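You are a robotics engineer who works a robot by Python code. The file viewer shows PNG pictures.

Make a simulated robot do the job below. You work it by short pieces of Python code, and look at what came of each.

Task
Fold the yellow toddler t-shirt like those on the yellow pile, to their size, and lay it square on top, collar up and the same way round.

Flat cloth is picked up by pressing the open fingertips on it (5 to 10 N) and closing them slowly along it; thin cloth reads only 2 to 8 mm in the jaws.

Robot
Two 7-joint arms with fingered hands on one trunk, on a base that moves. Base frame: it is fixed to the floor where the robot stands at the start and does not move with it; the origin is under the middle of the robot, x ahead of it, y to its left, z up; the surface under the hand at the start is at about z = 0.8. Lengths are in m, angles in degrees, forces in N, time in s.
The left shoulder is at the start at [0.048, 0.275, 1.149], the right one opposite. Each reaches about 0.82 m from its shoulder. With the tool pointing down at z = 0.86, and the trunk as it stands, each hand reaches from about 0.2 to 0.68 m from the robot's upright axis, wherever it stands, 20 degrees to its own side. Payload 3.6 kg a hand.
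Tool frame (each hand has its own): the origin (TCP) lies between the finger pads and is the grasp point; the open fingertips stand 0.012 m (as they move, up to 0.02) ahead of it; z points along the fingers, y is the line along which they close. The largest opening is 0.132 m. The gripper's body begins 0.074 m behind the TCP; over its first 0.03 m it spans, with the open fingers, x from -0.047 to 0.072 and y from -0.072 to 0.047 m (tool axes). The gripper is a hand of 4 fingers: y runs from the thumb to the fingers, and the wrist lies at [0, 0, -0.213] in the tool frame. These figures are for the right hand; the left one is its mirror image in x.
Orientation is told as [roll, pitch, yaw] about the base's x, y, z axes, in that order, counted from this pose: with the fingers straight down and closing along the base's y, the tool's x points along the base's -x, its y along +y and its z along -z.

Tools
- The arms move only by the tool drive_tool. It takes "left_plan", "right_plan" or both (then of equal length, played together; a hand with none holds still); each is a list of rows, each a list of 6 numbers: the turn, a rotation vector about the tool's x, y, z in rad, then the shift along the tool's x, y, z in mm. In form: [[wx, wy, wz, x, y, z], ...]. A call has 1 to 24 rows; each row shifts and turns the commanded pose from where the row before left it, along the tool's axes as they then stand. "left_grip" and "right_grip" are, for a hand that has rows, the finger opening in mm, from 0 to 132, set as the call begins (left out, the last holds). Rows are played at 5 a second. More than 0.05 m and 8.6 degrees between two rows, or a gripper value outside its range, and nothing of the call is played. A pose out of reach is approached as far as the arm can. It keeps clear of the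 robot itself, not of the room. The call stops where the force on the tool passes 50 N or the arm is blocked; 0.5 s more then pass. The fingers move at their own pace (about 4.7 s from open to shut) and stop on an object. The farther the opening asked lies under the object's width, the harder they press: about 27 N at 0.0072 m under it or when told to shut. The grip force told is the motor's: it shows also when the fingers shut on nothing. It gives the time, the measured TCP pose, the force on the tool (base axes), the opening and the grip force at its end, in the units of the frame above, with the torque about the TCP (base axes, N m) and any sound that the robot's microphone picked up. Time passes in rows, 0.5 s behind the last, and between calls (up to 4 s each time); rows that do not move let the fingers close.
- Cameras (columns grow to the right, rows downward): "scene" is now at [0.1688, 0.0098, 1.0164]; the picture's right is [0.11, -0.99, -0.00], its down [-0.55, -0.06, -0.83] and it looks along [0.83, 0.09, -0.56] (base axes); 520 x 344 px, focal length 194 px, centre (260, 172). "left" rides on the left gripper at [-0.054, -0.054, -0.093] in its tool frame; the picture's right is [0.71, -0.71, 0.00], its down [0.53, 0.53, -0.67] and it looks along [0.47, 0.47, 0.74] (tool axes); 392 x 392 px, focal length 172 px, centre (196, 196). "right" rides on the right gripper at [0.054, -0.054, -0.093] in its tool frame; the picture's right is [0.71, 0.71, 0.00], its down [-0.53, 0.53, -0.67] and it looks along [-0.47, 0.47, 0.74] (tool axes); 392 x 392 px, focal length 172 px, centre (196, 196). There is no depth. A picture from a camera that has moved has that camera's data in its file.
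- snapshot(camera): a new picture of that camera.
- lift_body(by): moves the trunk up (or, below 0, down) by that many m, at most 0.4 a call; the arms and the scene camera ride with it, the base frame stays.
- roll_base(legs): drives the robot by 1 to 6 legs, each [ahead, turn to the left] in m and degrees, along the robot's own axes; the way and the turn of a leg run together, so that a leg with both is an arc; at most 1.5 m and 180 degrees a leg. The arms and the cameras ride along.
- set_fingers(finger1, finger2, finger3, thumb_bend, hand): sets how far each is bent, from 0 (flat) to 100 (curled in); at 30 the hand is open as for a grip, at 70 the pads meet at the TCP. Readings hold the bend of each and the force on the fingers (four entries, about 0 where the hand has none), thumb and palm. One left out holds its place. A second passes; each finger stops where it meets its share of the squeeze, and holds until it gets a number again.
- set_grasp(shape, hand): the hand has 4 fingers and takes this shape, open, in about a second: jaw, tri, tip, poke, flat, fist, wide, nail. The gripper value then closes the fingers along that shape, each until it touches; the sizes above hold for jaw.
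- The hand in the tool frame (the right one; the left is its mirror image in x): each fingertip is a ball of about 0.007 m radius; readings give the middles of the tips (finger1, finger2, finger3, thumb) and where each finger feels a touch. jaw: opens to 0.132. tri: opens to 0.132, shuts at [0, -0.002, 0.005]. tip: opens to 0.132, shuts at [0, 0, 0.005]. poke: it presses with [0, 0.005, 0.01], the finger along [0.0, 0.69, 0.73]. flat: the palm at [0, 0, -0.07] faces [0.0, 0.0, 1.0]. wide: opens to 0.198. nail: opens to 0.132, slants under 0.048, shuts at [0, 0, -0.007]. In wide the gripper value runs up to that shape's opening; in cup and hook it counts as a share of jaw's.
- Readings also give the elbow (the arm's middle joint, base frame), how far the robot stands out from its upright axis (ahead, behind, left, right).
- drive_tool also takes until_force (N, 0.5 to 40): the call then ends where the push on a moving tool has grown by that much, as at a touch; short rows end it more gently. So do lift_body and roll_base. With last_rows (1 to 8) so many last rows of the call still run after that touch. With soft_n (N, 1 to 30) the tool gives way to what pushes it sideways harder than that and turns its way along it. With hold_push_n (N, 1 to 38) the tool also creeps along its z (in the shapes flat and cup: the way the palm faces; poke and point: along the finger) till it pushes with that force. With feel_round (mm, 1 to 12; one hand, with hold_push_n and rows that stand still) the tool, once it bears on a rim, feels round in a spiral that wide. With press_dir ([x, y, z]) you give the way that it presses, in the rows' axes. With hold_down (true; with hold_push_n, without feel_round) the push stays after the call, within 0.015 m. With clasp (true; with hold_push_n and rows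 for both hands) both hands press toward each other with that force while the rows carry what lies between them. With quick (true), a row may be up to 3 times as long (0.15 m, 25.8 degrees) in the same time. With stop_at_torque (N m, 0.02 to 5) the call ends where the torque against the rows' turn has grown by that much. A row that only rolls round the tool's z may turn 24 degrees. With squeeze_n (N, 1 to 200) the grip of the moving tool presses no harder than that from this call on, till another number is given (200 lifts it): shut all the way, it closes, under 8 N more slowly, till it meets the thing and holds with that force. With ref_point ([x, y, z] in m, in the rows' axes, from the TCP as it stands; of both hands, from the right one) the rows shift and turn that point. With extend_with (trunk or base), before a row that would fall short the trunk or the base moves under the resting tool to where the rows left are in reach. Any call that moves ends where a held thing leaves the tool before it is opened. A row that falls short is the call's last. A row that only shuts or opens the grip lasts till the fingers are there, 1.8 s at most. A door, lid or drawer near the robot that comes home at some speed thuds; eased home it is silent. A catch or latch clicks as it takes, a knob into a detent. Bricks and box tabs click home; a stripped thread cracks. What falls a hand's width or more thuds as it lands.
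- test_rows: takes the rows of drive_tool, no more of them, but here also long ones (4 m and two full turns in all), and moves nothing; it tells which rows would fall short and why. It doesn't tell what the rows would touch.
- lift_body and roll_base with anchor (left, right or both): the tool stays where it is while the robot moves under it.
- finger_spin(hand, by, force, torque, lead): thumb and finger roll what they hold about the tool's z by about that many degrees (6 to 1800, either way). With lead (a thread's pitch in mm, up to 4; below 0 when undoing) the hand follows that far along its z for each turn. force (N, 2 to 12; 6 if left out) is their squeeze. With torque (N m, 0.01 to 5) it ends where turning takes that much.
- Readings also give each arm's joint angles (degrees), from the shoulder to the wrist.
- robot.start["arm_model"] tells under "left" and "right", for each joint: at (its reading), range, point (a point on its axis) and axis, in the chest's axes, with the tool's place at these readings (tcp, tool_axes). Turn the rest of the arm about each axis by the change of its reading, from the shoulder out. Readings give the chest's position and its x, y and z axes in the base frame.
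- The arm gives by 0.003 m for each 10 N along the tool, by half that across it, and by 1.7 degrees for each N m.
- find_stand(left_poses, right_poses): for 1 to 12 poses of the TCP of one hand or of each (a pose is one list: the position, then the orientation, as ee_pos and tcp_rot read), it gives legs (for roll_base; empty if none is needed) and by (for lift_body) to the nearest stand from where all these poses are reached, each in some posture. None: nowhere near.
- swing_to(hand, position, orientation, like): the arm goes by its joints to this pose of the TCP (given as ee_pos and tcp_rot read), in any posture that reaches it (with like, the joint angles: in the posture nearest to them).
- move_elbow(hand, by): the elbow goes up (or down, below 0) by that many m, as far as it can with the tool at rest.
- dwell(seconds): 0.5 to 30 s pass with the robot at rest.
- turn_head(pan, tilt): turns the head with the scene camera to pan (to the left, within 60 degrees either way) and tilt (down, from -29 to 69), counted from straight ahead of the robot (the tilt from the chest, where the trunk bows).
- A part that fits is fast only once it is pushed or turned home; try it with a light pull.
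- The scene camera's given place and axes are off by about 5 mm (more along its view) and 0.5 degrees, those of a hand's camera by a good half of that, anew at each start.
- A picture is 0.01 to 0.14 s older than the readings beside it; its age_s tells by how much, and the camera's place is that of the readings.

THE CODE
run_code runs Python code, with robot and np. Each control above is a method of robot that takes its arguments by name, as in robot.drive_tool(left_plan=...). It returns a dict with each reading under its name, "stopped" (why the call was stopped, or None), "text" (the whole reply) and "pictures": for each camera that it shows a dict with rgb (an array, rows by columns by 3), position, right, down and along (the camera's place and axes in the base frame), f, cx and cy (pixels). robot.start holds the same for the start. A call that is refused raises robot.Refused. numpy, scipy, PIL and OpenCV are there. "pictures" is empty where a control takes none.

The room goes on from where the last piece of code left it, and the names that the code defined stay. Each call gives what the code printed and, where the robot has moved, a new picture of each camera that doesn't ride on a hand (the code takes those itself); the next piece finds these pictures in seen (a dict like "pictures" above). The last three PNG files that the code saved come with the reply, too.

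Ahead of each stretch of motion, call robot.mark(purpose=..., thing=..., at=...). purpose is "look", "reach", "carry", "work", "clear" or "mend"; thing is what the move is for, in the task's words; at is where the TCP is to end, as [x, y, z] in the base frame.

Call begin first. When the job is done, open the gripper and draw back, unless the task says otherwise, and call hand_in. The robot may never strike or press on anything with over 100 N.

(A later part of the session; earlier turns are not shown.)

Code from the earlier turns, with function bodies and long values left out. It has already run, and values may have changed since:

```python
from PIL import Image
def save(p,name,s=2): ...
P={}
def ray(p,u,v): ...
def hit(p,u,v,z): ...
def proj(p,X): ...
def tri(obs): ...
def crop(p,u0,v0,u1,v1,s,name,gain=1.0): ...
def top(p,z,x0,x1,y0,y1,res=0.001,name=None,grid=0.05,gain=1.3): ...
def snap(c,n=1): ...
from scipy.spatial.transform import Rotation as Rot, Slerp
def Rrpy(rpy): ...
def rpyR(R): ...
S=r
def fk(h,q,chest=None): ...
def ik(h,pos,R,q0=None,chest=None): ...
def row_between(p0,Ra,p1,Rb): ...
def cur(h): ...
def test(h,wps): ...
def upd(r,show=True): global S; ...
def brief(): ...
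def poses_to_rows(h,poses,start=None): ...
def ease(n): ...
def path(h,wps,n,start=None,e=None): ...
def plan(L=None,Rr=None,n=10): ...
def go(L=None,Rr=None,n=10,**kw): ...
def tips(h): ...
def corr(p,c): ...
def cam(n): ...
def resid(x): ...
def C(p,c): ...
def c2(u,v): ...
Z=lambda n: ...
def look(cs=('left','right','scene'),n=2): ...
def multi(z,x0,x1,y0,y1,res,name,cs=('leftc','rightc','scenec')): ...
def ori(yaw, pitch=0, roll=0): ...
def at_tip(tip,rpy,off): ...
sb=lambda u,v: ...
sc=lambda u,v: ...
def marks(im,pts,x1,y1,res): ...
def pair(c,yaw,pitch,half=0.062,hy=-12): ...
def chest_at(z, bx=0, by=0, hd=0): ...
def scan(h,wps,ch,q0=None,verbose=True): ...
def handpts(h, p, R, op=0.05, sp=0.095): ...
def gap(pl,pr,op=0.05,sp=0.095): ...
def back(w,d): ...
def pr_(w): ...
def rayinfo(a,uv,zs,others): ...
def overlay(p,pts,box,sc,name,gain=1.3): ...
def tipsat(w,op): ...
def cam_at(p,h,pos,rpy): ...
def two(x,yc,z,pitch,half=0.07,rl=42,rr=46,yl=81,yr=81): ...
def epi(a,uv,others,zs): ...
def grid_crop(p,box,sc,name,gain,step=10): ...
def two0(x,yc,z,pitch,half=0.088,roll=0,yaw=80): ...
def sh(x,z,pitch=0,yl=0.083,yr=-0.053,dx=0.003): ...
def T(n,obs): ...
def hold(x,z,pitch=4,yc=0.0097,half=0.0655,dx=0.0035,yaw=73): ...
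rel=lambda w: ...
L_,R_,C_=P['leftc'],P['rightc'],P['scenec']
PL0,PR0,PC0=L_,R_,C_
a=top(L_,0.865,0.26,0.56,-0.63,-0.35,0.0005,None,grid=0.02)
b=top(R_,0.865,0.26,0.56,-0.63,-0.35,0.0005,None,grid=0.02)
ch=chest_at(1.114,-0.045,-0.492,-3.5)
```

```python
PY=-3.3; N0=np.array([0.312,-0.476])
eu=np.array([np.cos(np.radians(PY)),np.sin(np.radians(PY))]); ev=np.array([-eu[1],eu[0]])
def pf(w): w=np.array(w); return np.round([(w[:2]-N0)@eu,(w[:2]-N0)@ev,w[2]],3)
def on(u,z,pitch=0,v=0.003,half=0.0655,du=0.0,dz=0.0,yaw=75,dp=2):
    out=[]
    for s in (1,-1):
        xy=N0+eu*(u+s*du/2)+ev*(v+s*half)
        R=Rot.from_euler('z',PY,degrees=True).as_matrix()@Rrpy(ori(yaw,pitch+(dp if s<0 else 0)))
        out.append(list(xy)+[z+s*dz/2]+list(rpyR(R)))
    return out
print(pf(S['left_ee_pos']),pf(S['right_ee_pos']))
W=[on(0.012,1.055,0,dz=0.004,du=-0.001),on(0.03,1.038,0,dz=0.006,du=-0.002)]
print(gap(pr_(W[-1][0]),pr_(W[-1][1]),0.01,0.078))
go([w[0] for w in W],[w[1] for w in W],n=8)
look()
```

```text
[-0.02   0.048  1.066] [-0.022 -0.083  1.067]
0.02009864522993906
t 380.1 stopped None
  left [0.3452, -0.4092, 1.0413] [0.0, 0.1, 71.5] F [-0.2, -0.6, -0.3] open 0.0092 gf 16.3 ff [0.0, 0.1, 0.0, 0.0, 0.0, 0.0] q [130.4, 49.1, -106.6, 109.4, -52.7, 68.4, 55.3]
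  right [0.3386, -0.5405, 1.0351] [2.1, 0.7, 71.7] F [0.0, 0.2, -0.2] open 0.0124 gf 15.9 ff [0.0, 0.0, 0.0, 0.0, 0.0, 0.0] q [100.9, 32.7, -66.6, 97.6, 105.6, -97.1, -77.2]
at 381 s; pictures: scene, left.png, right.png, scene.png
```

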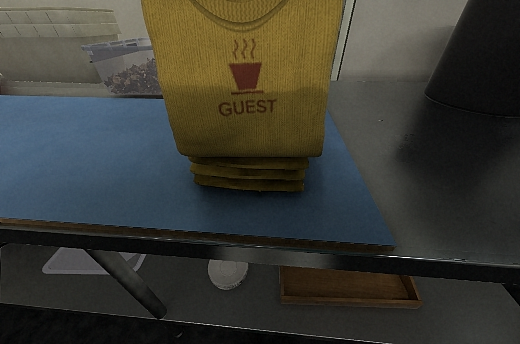

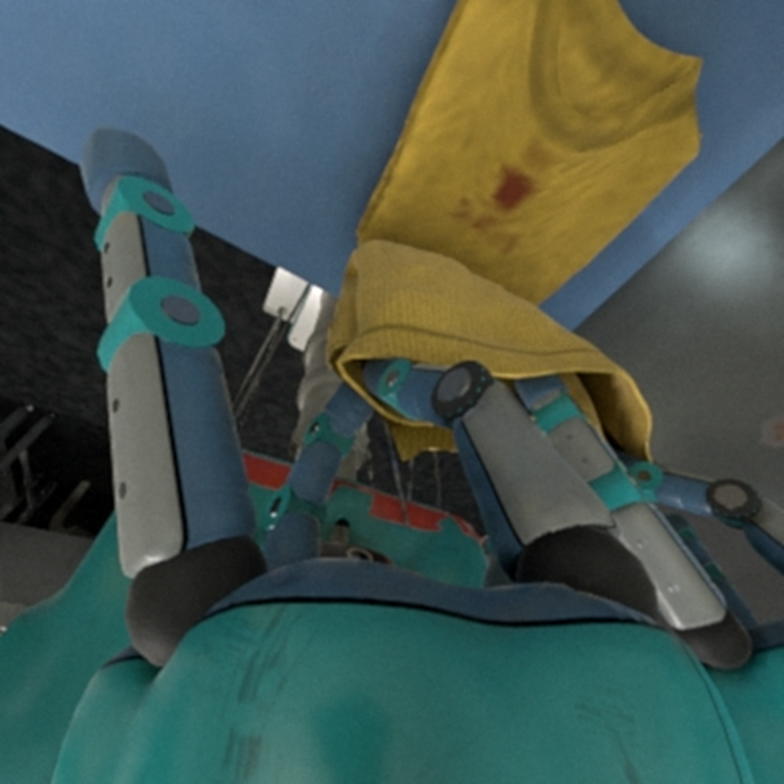

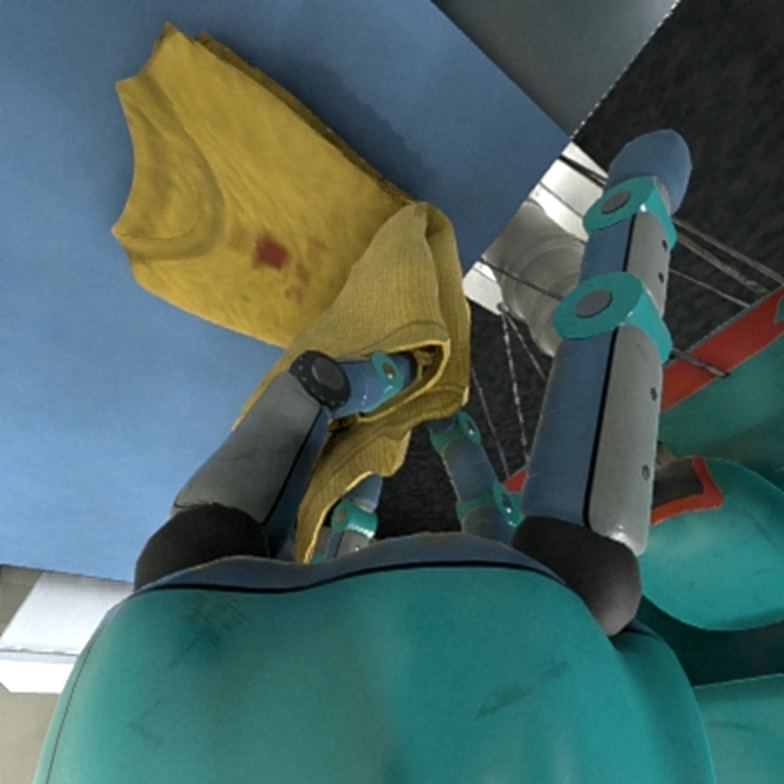

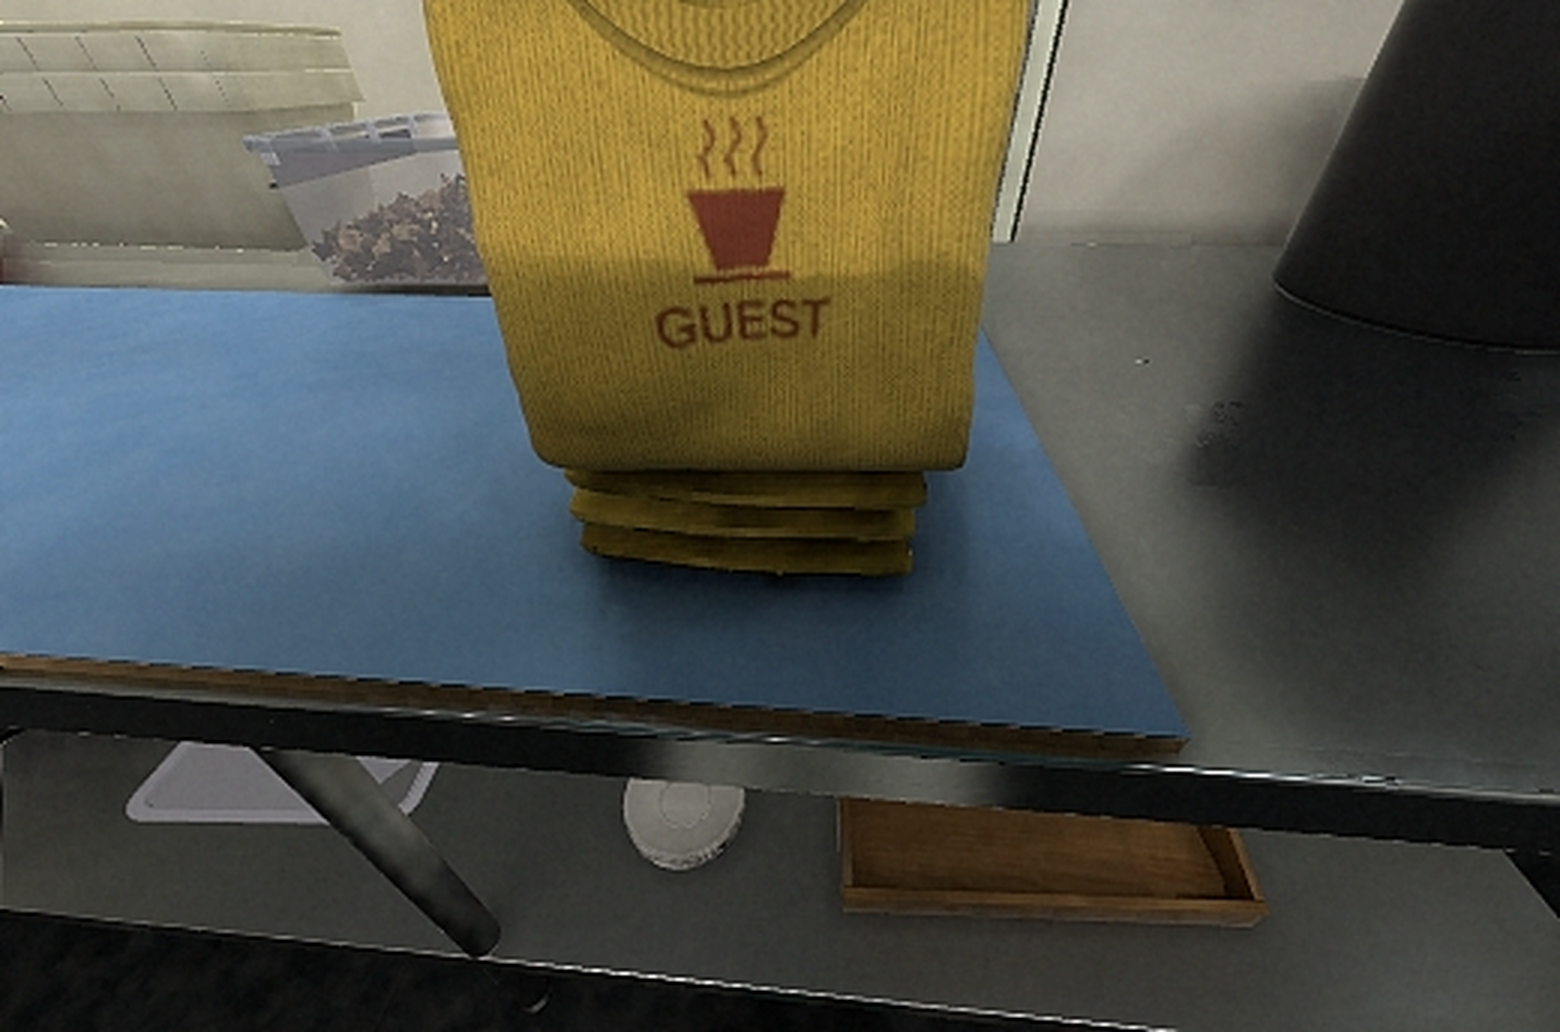

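```python
L_,R_,C_=P['leftc'],P['rightc'],P['scenec']
PL1,PR1,PC1=L_,R_,C_
def TP(n,obs):
    X,e=tri(obs);print(n,np.round(X,3),'pile',pf(X),e)
TP('botL',[(L_,368/2,243/2),(C_,540/3,458/3)])
TP('botR',[(R_,432/2,204/2),(C_,963/3,462/3)])
TP('pile Rcollar',[(L_,700/2,58/2),(R_,117/2,82/2)])
TP('pile Rshoulder',[(L_,700/2,148/2),(R_,168/2,22/2)])
TP('pile print',[(L_,513/2,187/2),(R_,271/2,252/2)])
TP('pile Lcollar',[(PR0,28,103),(R_,112/2,233/2)])
for z in (0.855,0.862): print(pf(hit(R_,112/2,233/2,z)),pf(hit(R_,136/2,284/2,z)))
print(pf(hit(C_,566/3,477/3,0.857)),pf(hit(C_,926/3,490/3,0.855)))
```

```text
botL [ 0.322 -0.394  0.871] pile [0.005 0.082 0.871] [array([-4.8, -0. ]), array([ 5.7, -1. ])]
botR [ 0.314 -0.567  0.873] pile [ 0.007 -0.091  0.873] [array([-0.4,  0.4]), array([0.6, 0.1])]
pile Rcollar [ 0.505 -0.535  0.852] pile [ 0.196 -0.048  0.852] [array([ 3.8, -3.2]), array([3.7, 2.3])]
pile Rshoulder [ 0.478 -0.575  0.856] pile [ 0.171 -0.089  0.856] [array([ 4.4, -3. ]), array([4.9, 3.9])]
pile print [ 0.402 -0.478  0.855] pile [0.09  0.003 0.855] [array([ 0.9, -1.1]), array([1. , 0.6])]
pile Lcollar [ 0.498 -0.458  0.881] pile [0.184 0.029 0.881] [array([-0.4,  0.9]), array([ 0.4, -0.9])]
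[0.197 0.048 0.855] [0.178 0.083 0.855]
[0.194 0.043 0.862] [0.176 0.078 0.862]
[0.008 0.083 0.857] [ 0.012 -0.078  0.855]
at 381 s; pictures: none, as the robot has not moved
```

```python
W=[on(0.040,1.022,1,0.004,dz=0.006,du=-0.001),on(0.08,1.005,5,0.004,dz=0.005,du=0.001),on(0.118,0.975,9,0.004,dz=0.004,du=0.003),on(0.145,0.938,13,0.004,dz=0.002,du=0.004)]
Wf=W+[on(0.168,0.88,16,0.004,du=0.005)]
print(robot.test_rows(**plan([w[0] for w in Wf],[w[1] for w in Wf],20))['text'][:300])
robot.mark(purpose='carry',thing='folded yellow t-shirt onto the yellow pile',at=Wf[-1][0][:3])
go([w[0] for w in W],[w[1] for w in W],n=15)
look()
```

```text
every row is in reach
left fingertips at the last pose, as now bent (base frame): [[0.51, -0.337, 0.873], [0.469, -0.41, 0.882], [0.462, -0.488, 0.881], [0.482, -0.414, 0.879]]
right fingertips at the last pose, as now bent (base frame): [[0.449, -0.625, 0.885], [0.456, -0.54, 0.883], [0.496, -0.475
t 385.1 stopped None
  left [0.4625, -0.4151, 0.9389] [12.2, 3.5, 72.2] F [-0.5, -0.3, -0.4] open 0.0092 gf 16.2 ff [0.0, 0.0, 0.0, 0.0, 0.0, 0.0] q [108.5, 32.0, -107.0, 68.8, -49.7, 79.3, 31.4]
  right [0.4514, -0.545, 0.9366] [14.3, 3.5, 72.4] F [-0.2, 0.0, -0.4] open 0.0124 gf 15.8 ff [0.0, 0.0, 0.0, 0.0, 0.0, 0.1] q [93.4, 17.6, -72.5, 53.7, 102.8, -99.1, -109.6]
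at 385 s; pictures: scene, left.png, right.png, scene.png
```

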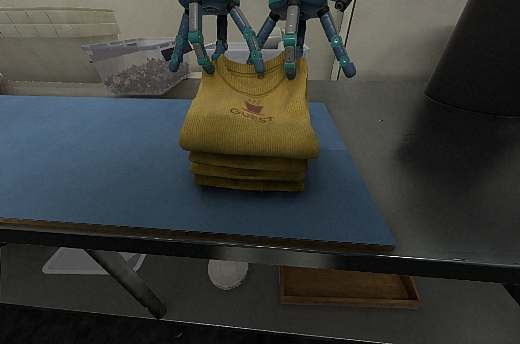

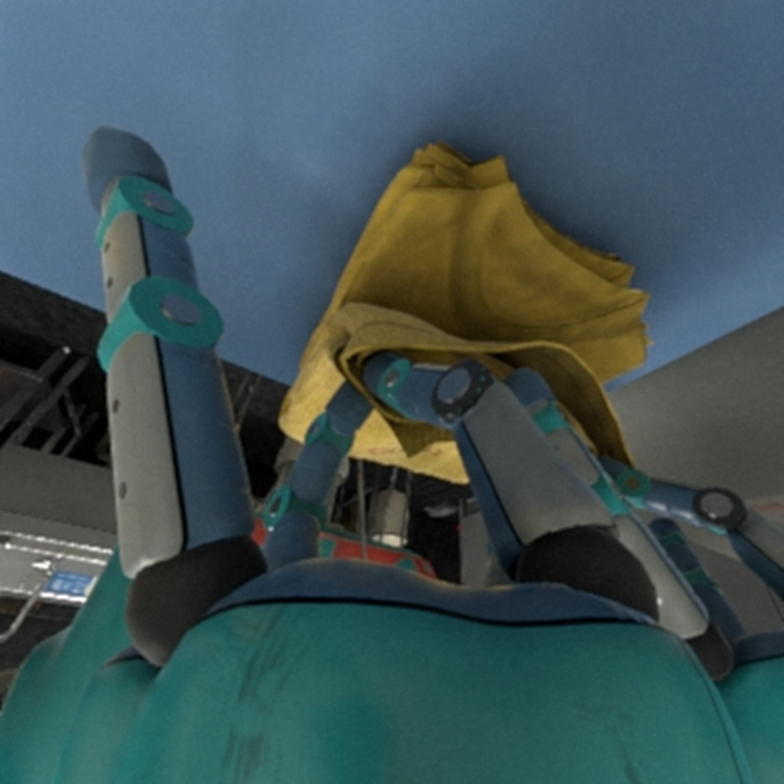

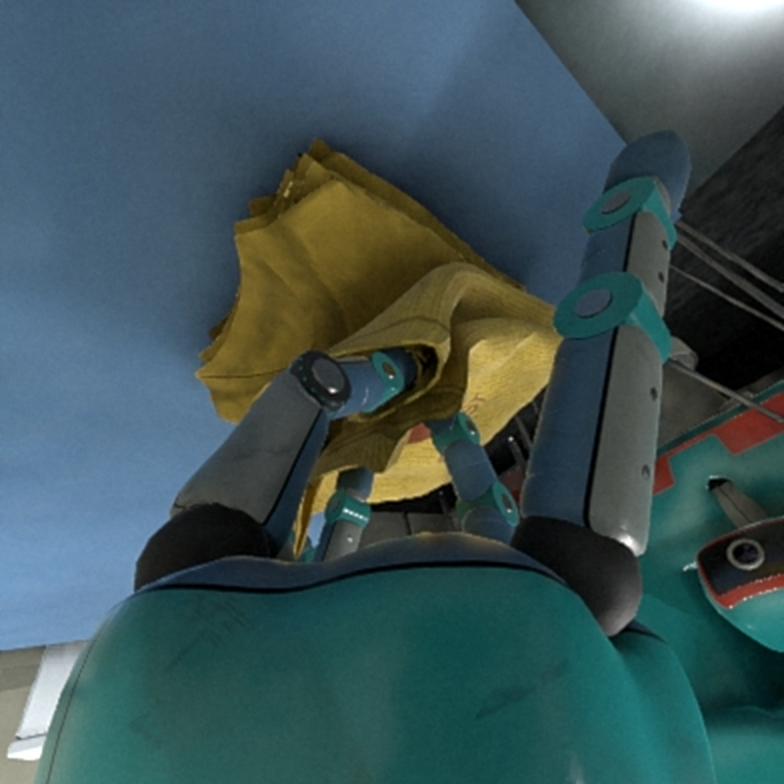

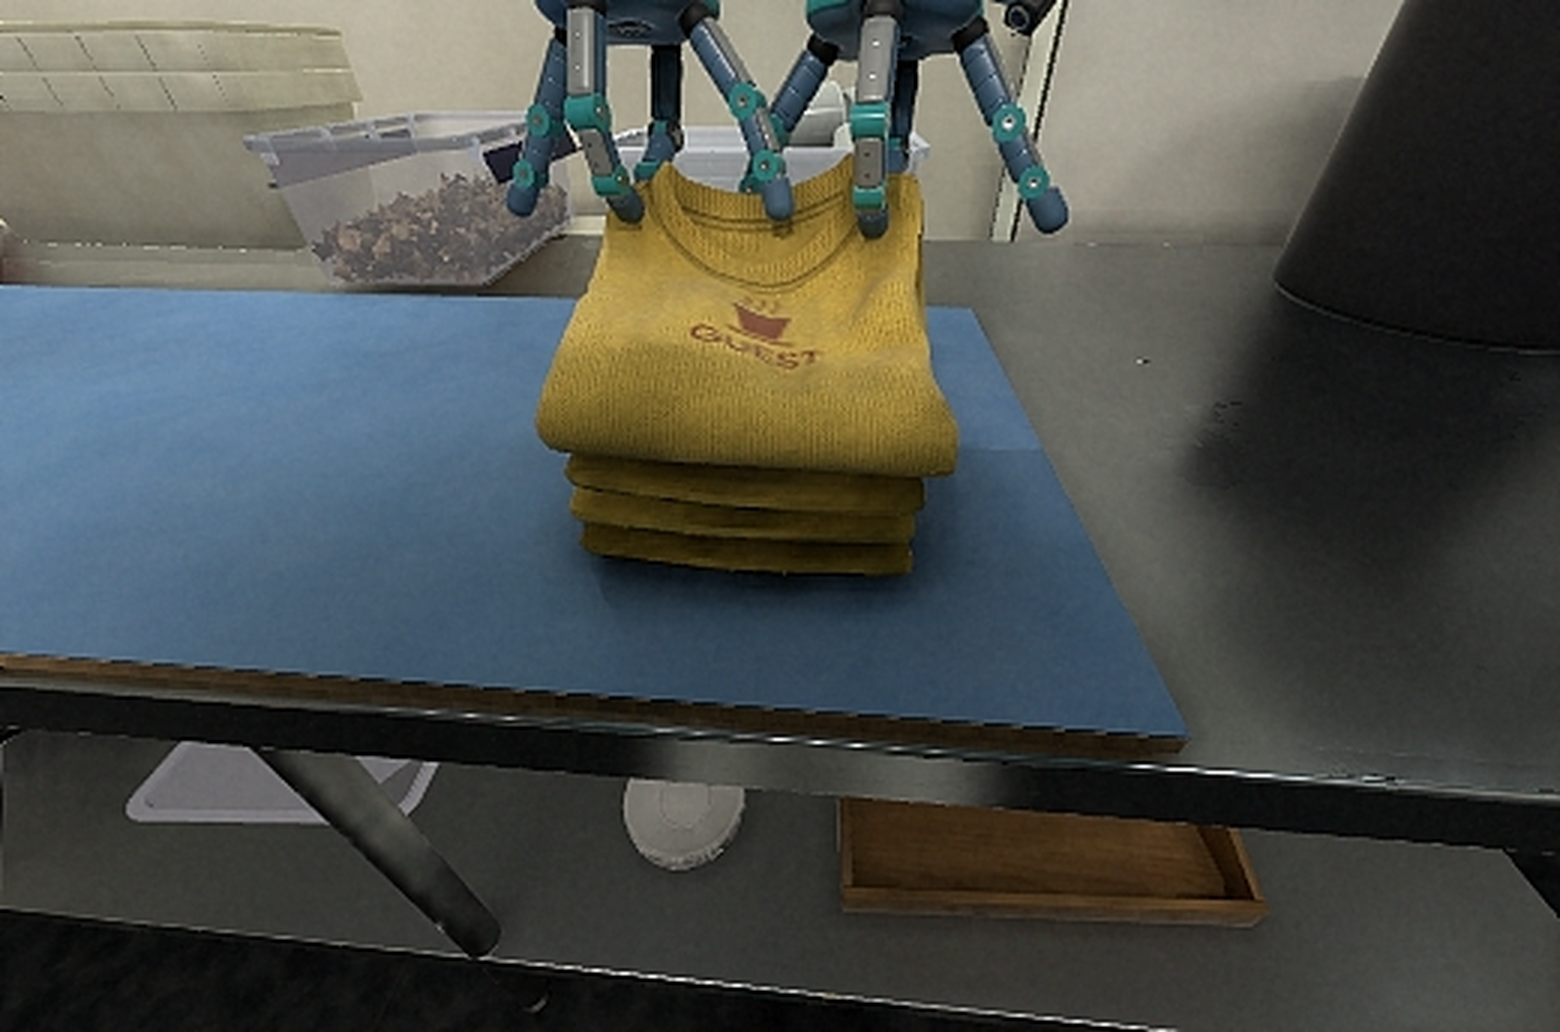

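```python
L_,R_,C_=P['leftc'],P['rightc'],P['scenec']
TP('foldL',[(L_,281/2,420/2),(C_,538/3,428/3)])
W=[on(0.160,0.905,15,0.004,dz=0.001,du=0.005),on(0.169,0.879,16,0.004,du=0.005)]
go([w[0] for w in W],[w[1] for w in W],n=9,until_force=3)
look()
L_,R_,C_=P['leftc'],P['rightc'],P['scenec']
print([pf(t) for t in tips('left')],[pf(t) for t in tips('right')])
```

```text
foldL [ 0.314 -0.393  0.888] pile [-0.003  0.083  0.888] [array([ 0.2, -0. ]), array([-0.2, -0. ])]
t 388.3 stopped None
  left [0.4871, -0.4153, 0.8787] [15.6, 3.7, 72.4] F [-0.3, -0.6, 0.4] open 0.0092 gf 16.4 ff [0.1, 0.0, 0.0, 0.1, 0.0, 0.1] q [100.1, 23.2, -107.5, 51.8, -50.2, 82.8, 23.6]
  right [0.4749, -0.5465, 0.88] [17.4, 4.5, 72.1] F [-0.1, 0.0, 1.0] open 0.0128 gf 16.2 ff [0.2, 0.1, 0.0, 0.0, 0.0, 0.0] q [91.0, 6.2, -74.1, 29.3, 100.0, -99.1, -123.9]
[array([0.191, 0.151, 0.872]), array([0.156, 0.075, 0.88 ]), array([ 0.152, -0.003,  0.879]), array([0.167, 0.072, 0.878])] [array([ 0.146, -0.141,  0.886]), array([ 0.148, -0.055,  0.883]), array([0.184, 0.012, 0.87 ]), array([ 0.163, -0.06 ,  0.879])]
at 388 s; pictures: scene, left.png, right.png, scene.png
```

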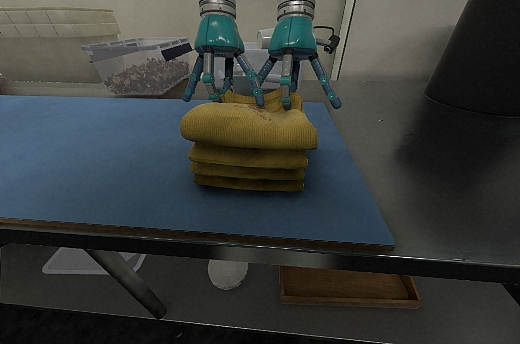

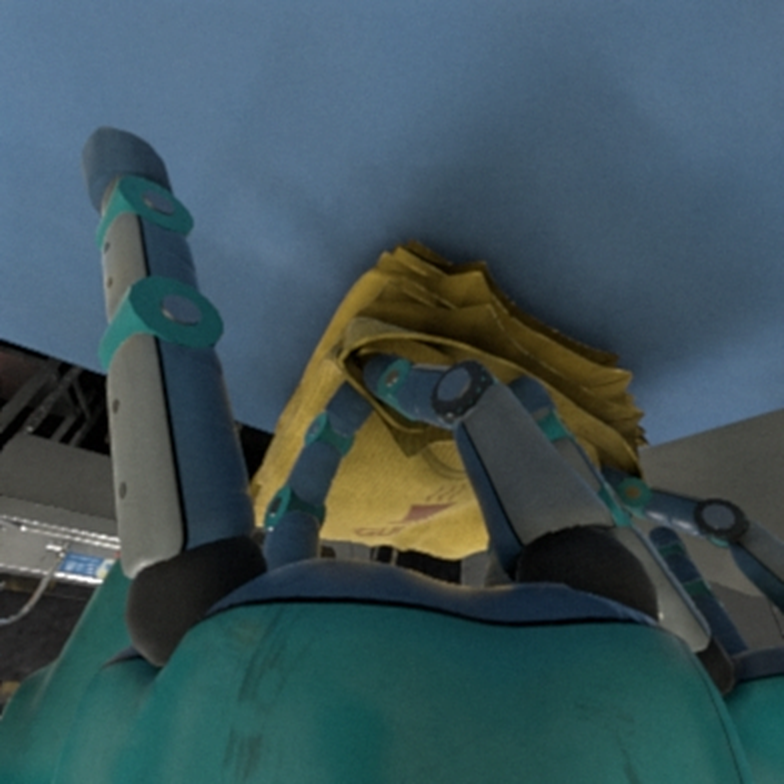

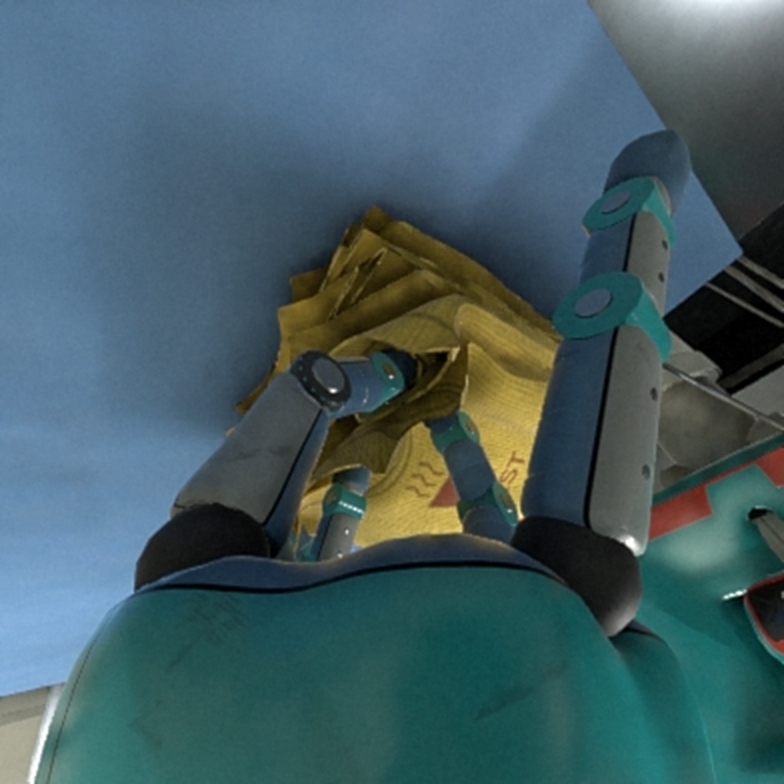

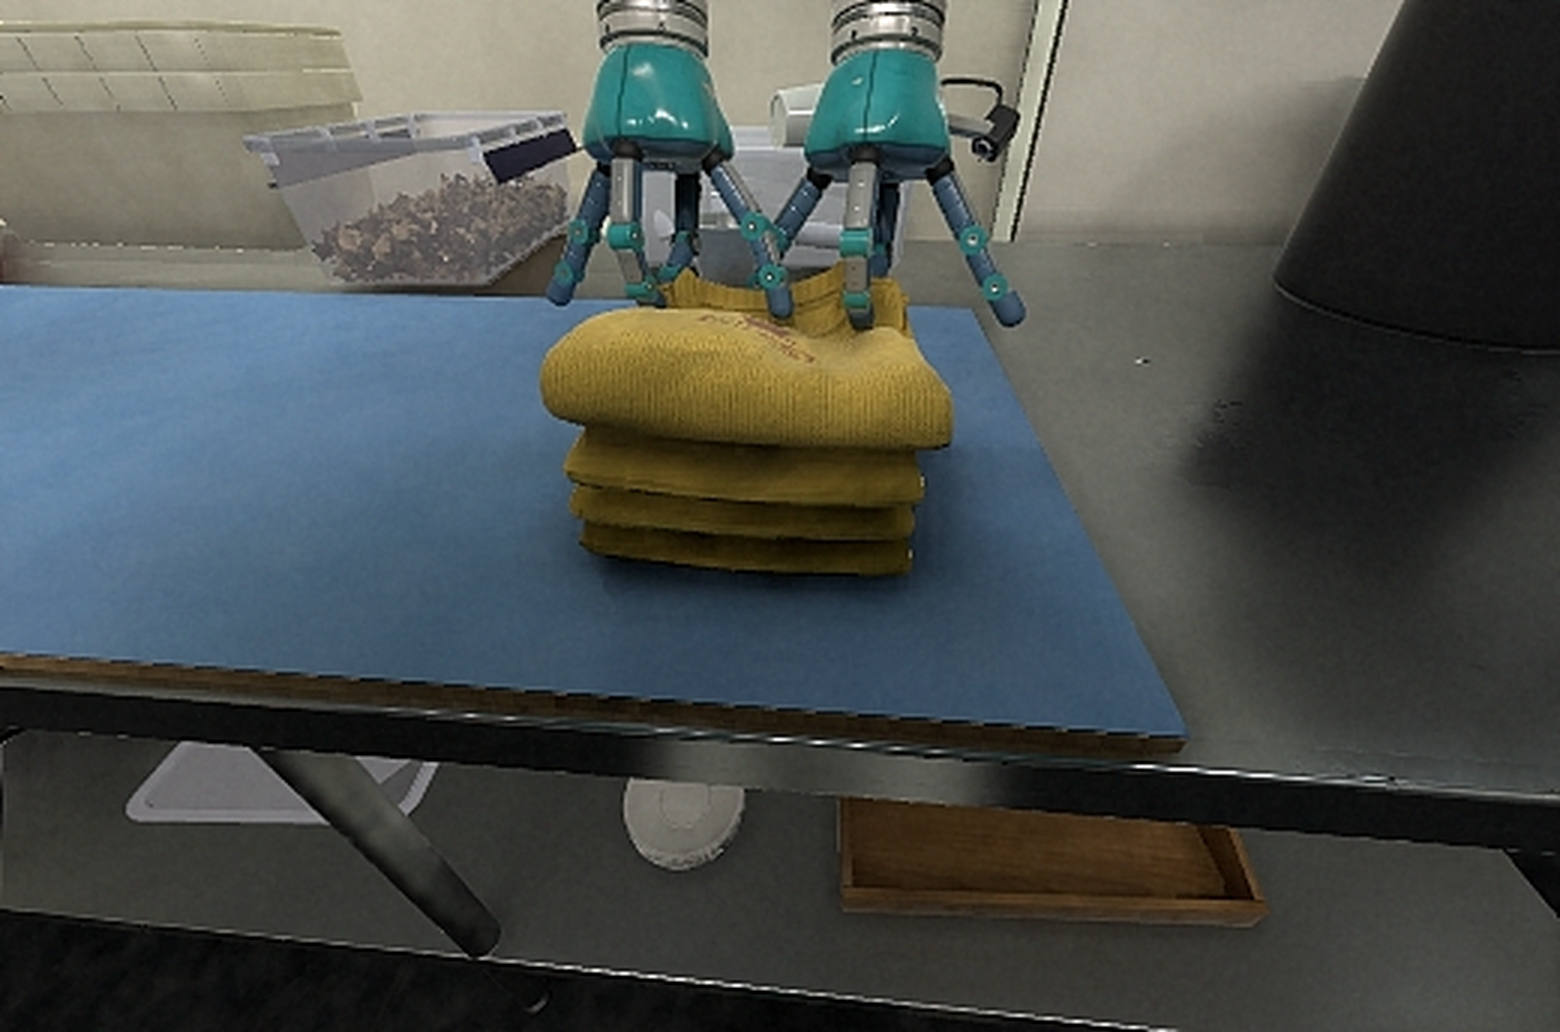

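```python
TP('foldL',[(L_,252/2,495/2),(C_,542/3,385/3)])
robot.mark(purpose='clear',thing='folded yellow t-shirt on the pile',at=on(0.2,0.935,6)[0][:3])
W=[on(0.174,0.881,14,0.004,du=0.005),on(0.182,0.885,11,0.004,du=0.005)]
W2=[on(0.192,0.898,8,0.004,du=0.005),on(0.20,0.94,4,0.004,du=0.005)]
print(robot.test_rows(**plan([w[0] for w in W+W2],[w[1] for w in W+W2],14))['text'][:60])
go([w[0] for w in W],[w[1] for w in W],n=9,left_grip=42,right_grip=42)
look(('left','right'))
```

```text
foldL [ 0.338 -0.39   0.894] pile [0.021 0.087 0.894] [array([-1.6,  0.5]), array([1.5, 0.6])]
every row is in reach
left fingertips at the last pose, as n
t 390.5 stopped None
  left [0.5001, -0.4183, 0.8858] [10.9, 3.1, 72.0] F [-0.4, -0.3, -0.3] open 0.0436 gf 0.1 ff [0.1, 0.1, 0.0, 0.0, 0.1, 0.0] q [102.7, 24.1, -110.0, 54.2, -49.8, 78.0, 24.0]
  right [0.4877, -0.5484, 0.8847] [12.9, 3.5, 72.2] F [-0.3, -0.1, -0.3] open 0.0436 gf 0.1 ff [0.2, 0.0, 0.0, 0.0, 0.0, 0.0] q [91.5, 8.3, -74.3, 33.5, 98.0, -96.2, -122.2]
at 391 s; pictures: scene, left.png, right.png
```

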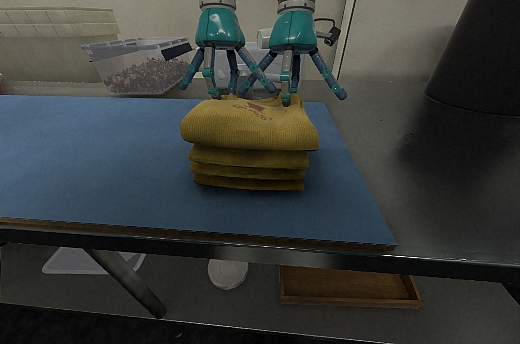

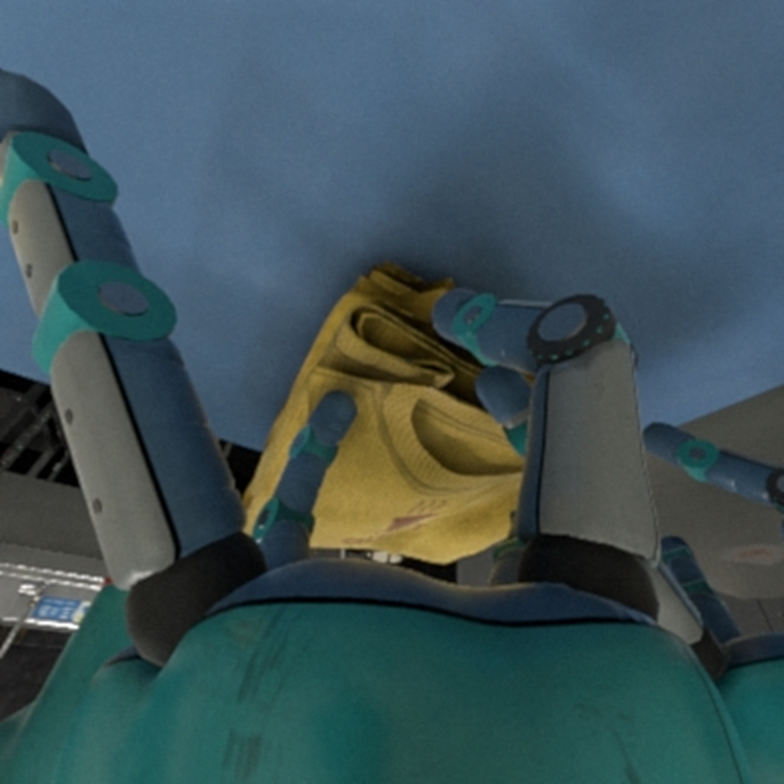

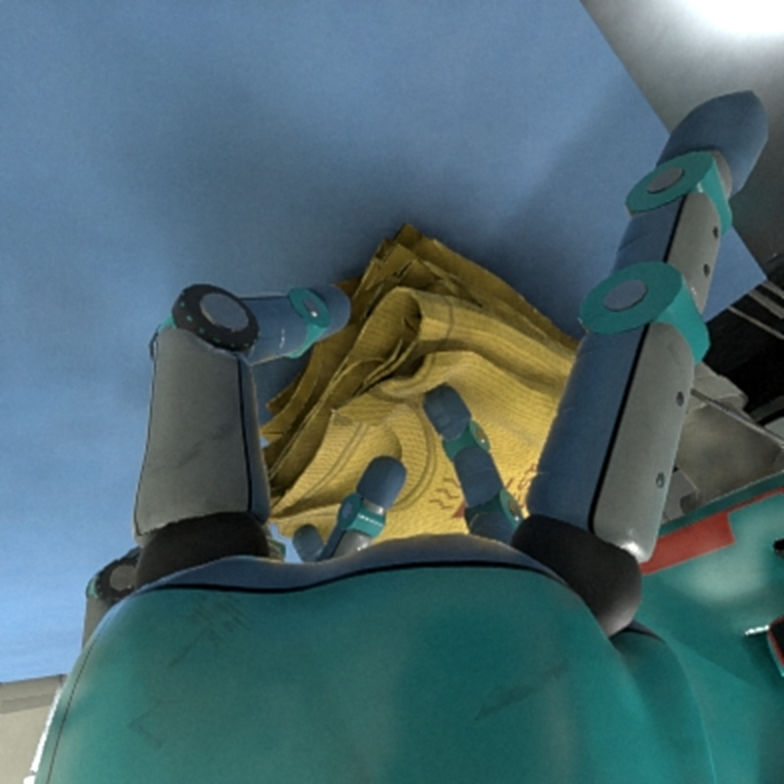

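```python
W2=[on(0.186,0.915,9,0.004,du=0.005),on(0.17,0.96,4,0.004,du=0.005,half=0.07),on(0.15,1.0,0,0.004,du=0.005,half=0.075,dp=0)]
go([w[0] for w in W2],[w[1] for w in W2],n=10)
look(n=4)
```

```text
t 393.1 stopped None
  left [0.4684, -0.405, 0.9993] [-0.2, -0.3, 71.8] F [-0.1, -0.5, -0.4] open 0.0436 gf 0.0 ff [0.1, 0.0, 0.0, 0.0, 0.0, 0.0] q [119.0, 39.5, -109.5, 81.8, -54.5, 71.7, 37.9]
  right [0.4541, -0.5548, 0.9995] [-0.1, 0.1, 71.8] F [-0.1, 0.2, 0.0] open 0.0432 gf 0.0 ff [0.1, 0.0, 0.0, 0.0, 0.0, 0.1] q [99.9, 27.6, -73.2, 72.6, 99.1, -94.0, -99.1]
at 393 s; pictures: scene, left.png, right.png, scene.png
```

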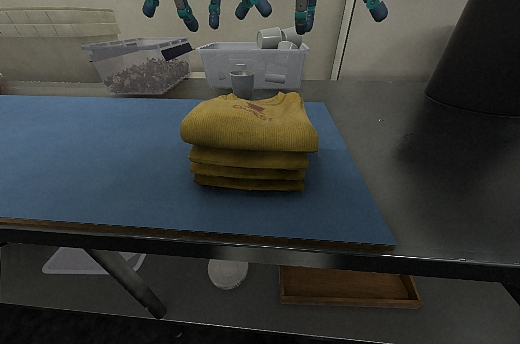

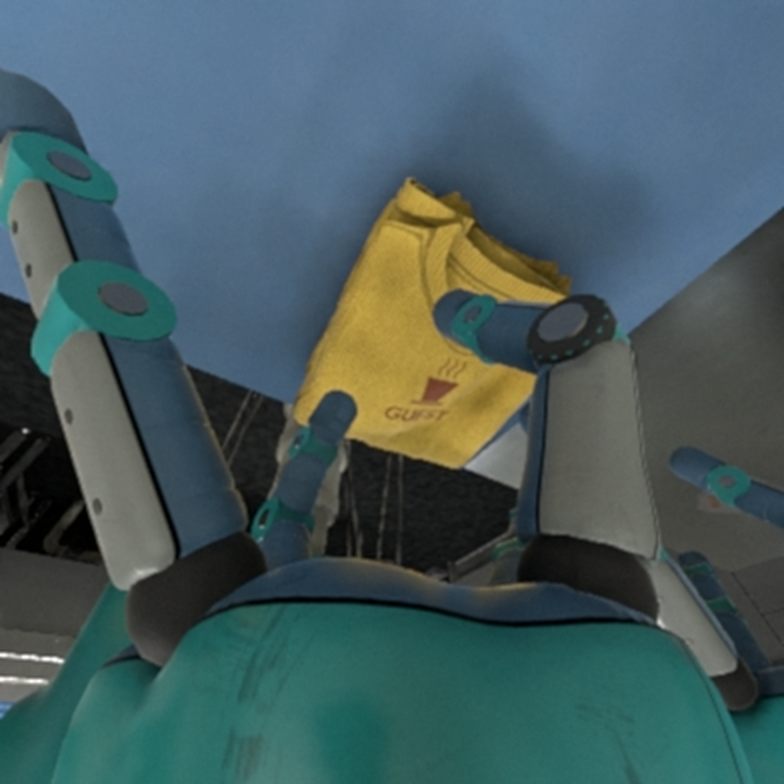

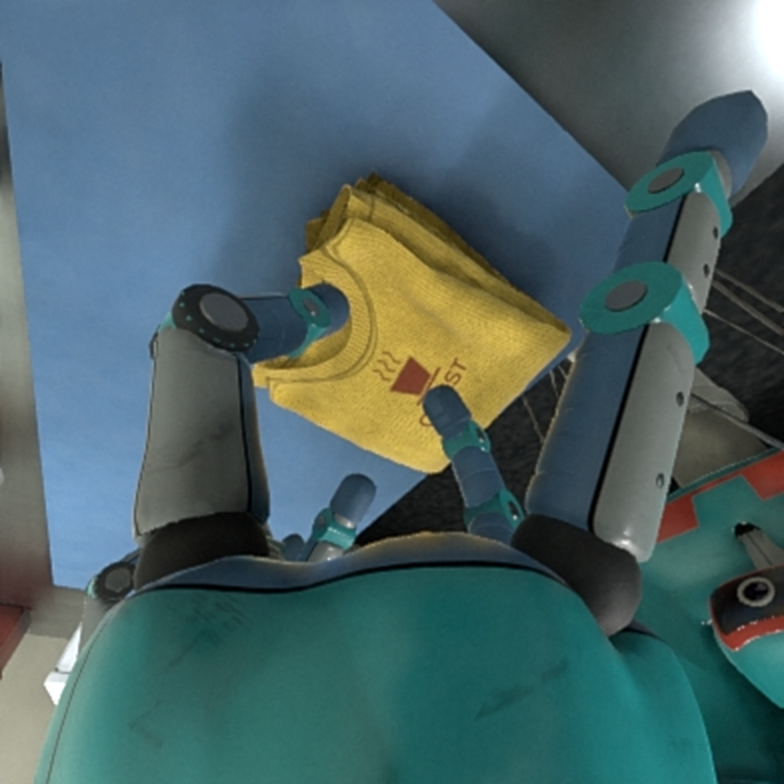

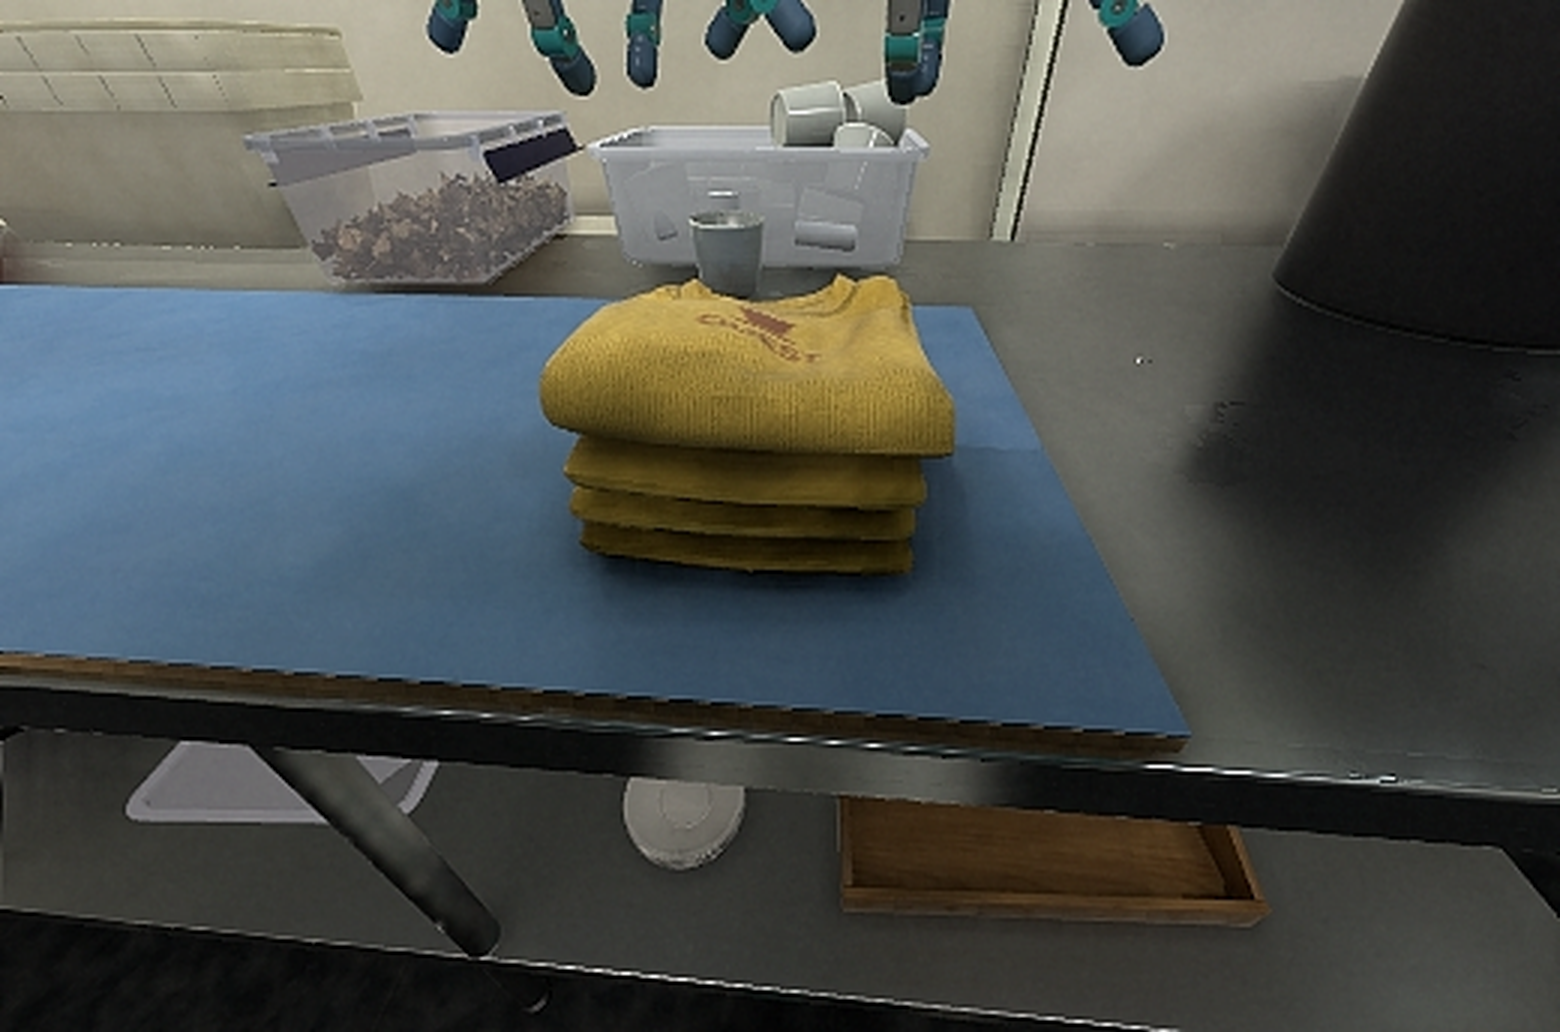

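```python
L_,R_,C_=P['leftc'],P['rightc'],P['scenec']
grid_crop(L_,(140,80,300,245),6,'c1.png',1.4)
grid_crop(R_,(120,80,295,245),6,'c2.png',1.4)
grid_crop(C_,(170,80,330,200),8,'c3.png',1.8)
```

```text
at 393 s; pictures: c1.png, c2.png, c3.png
```

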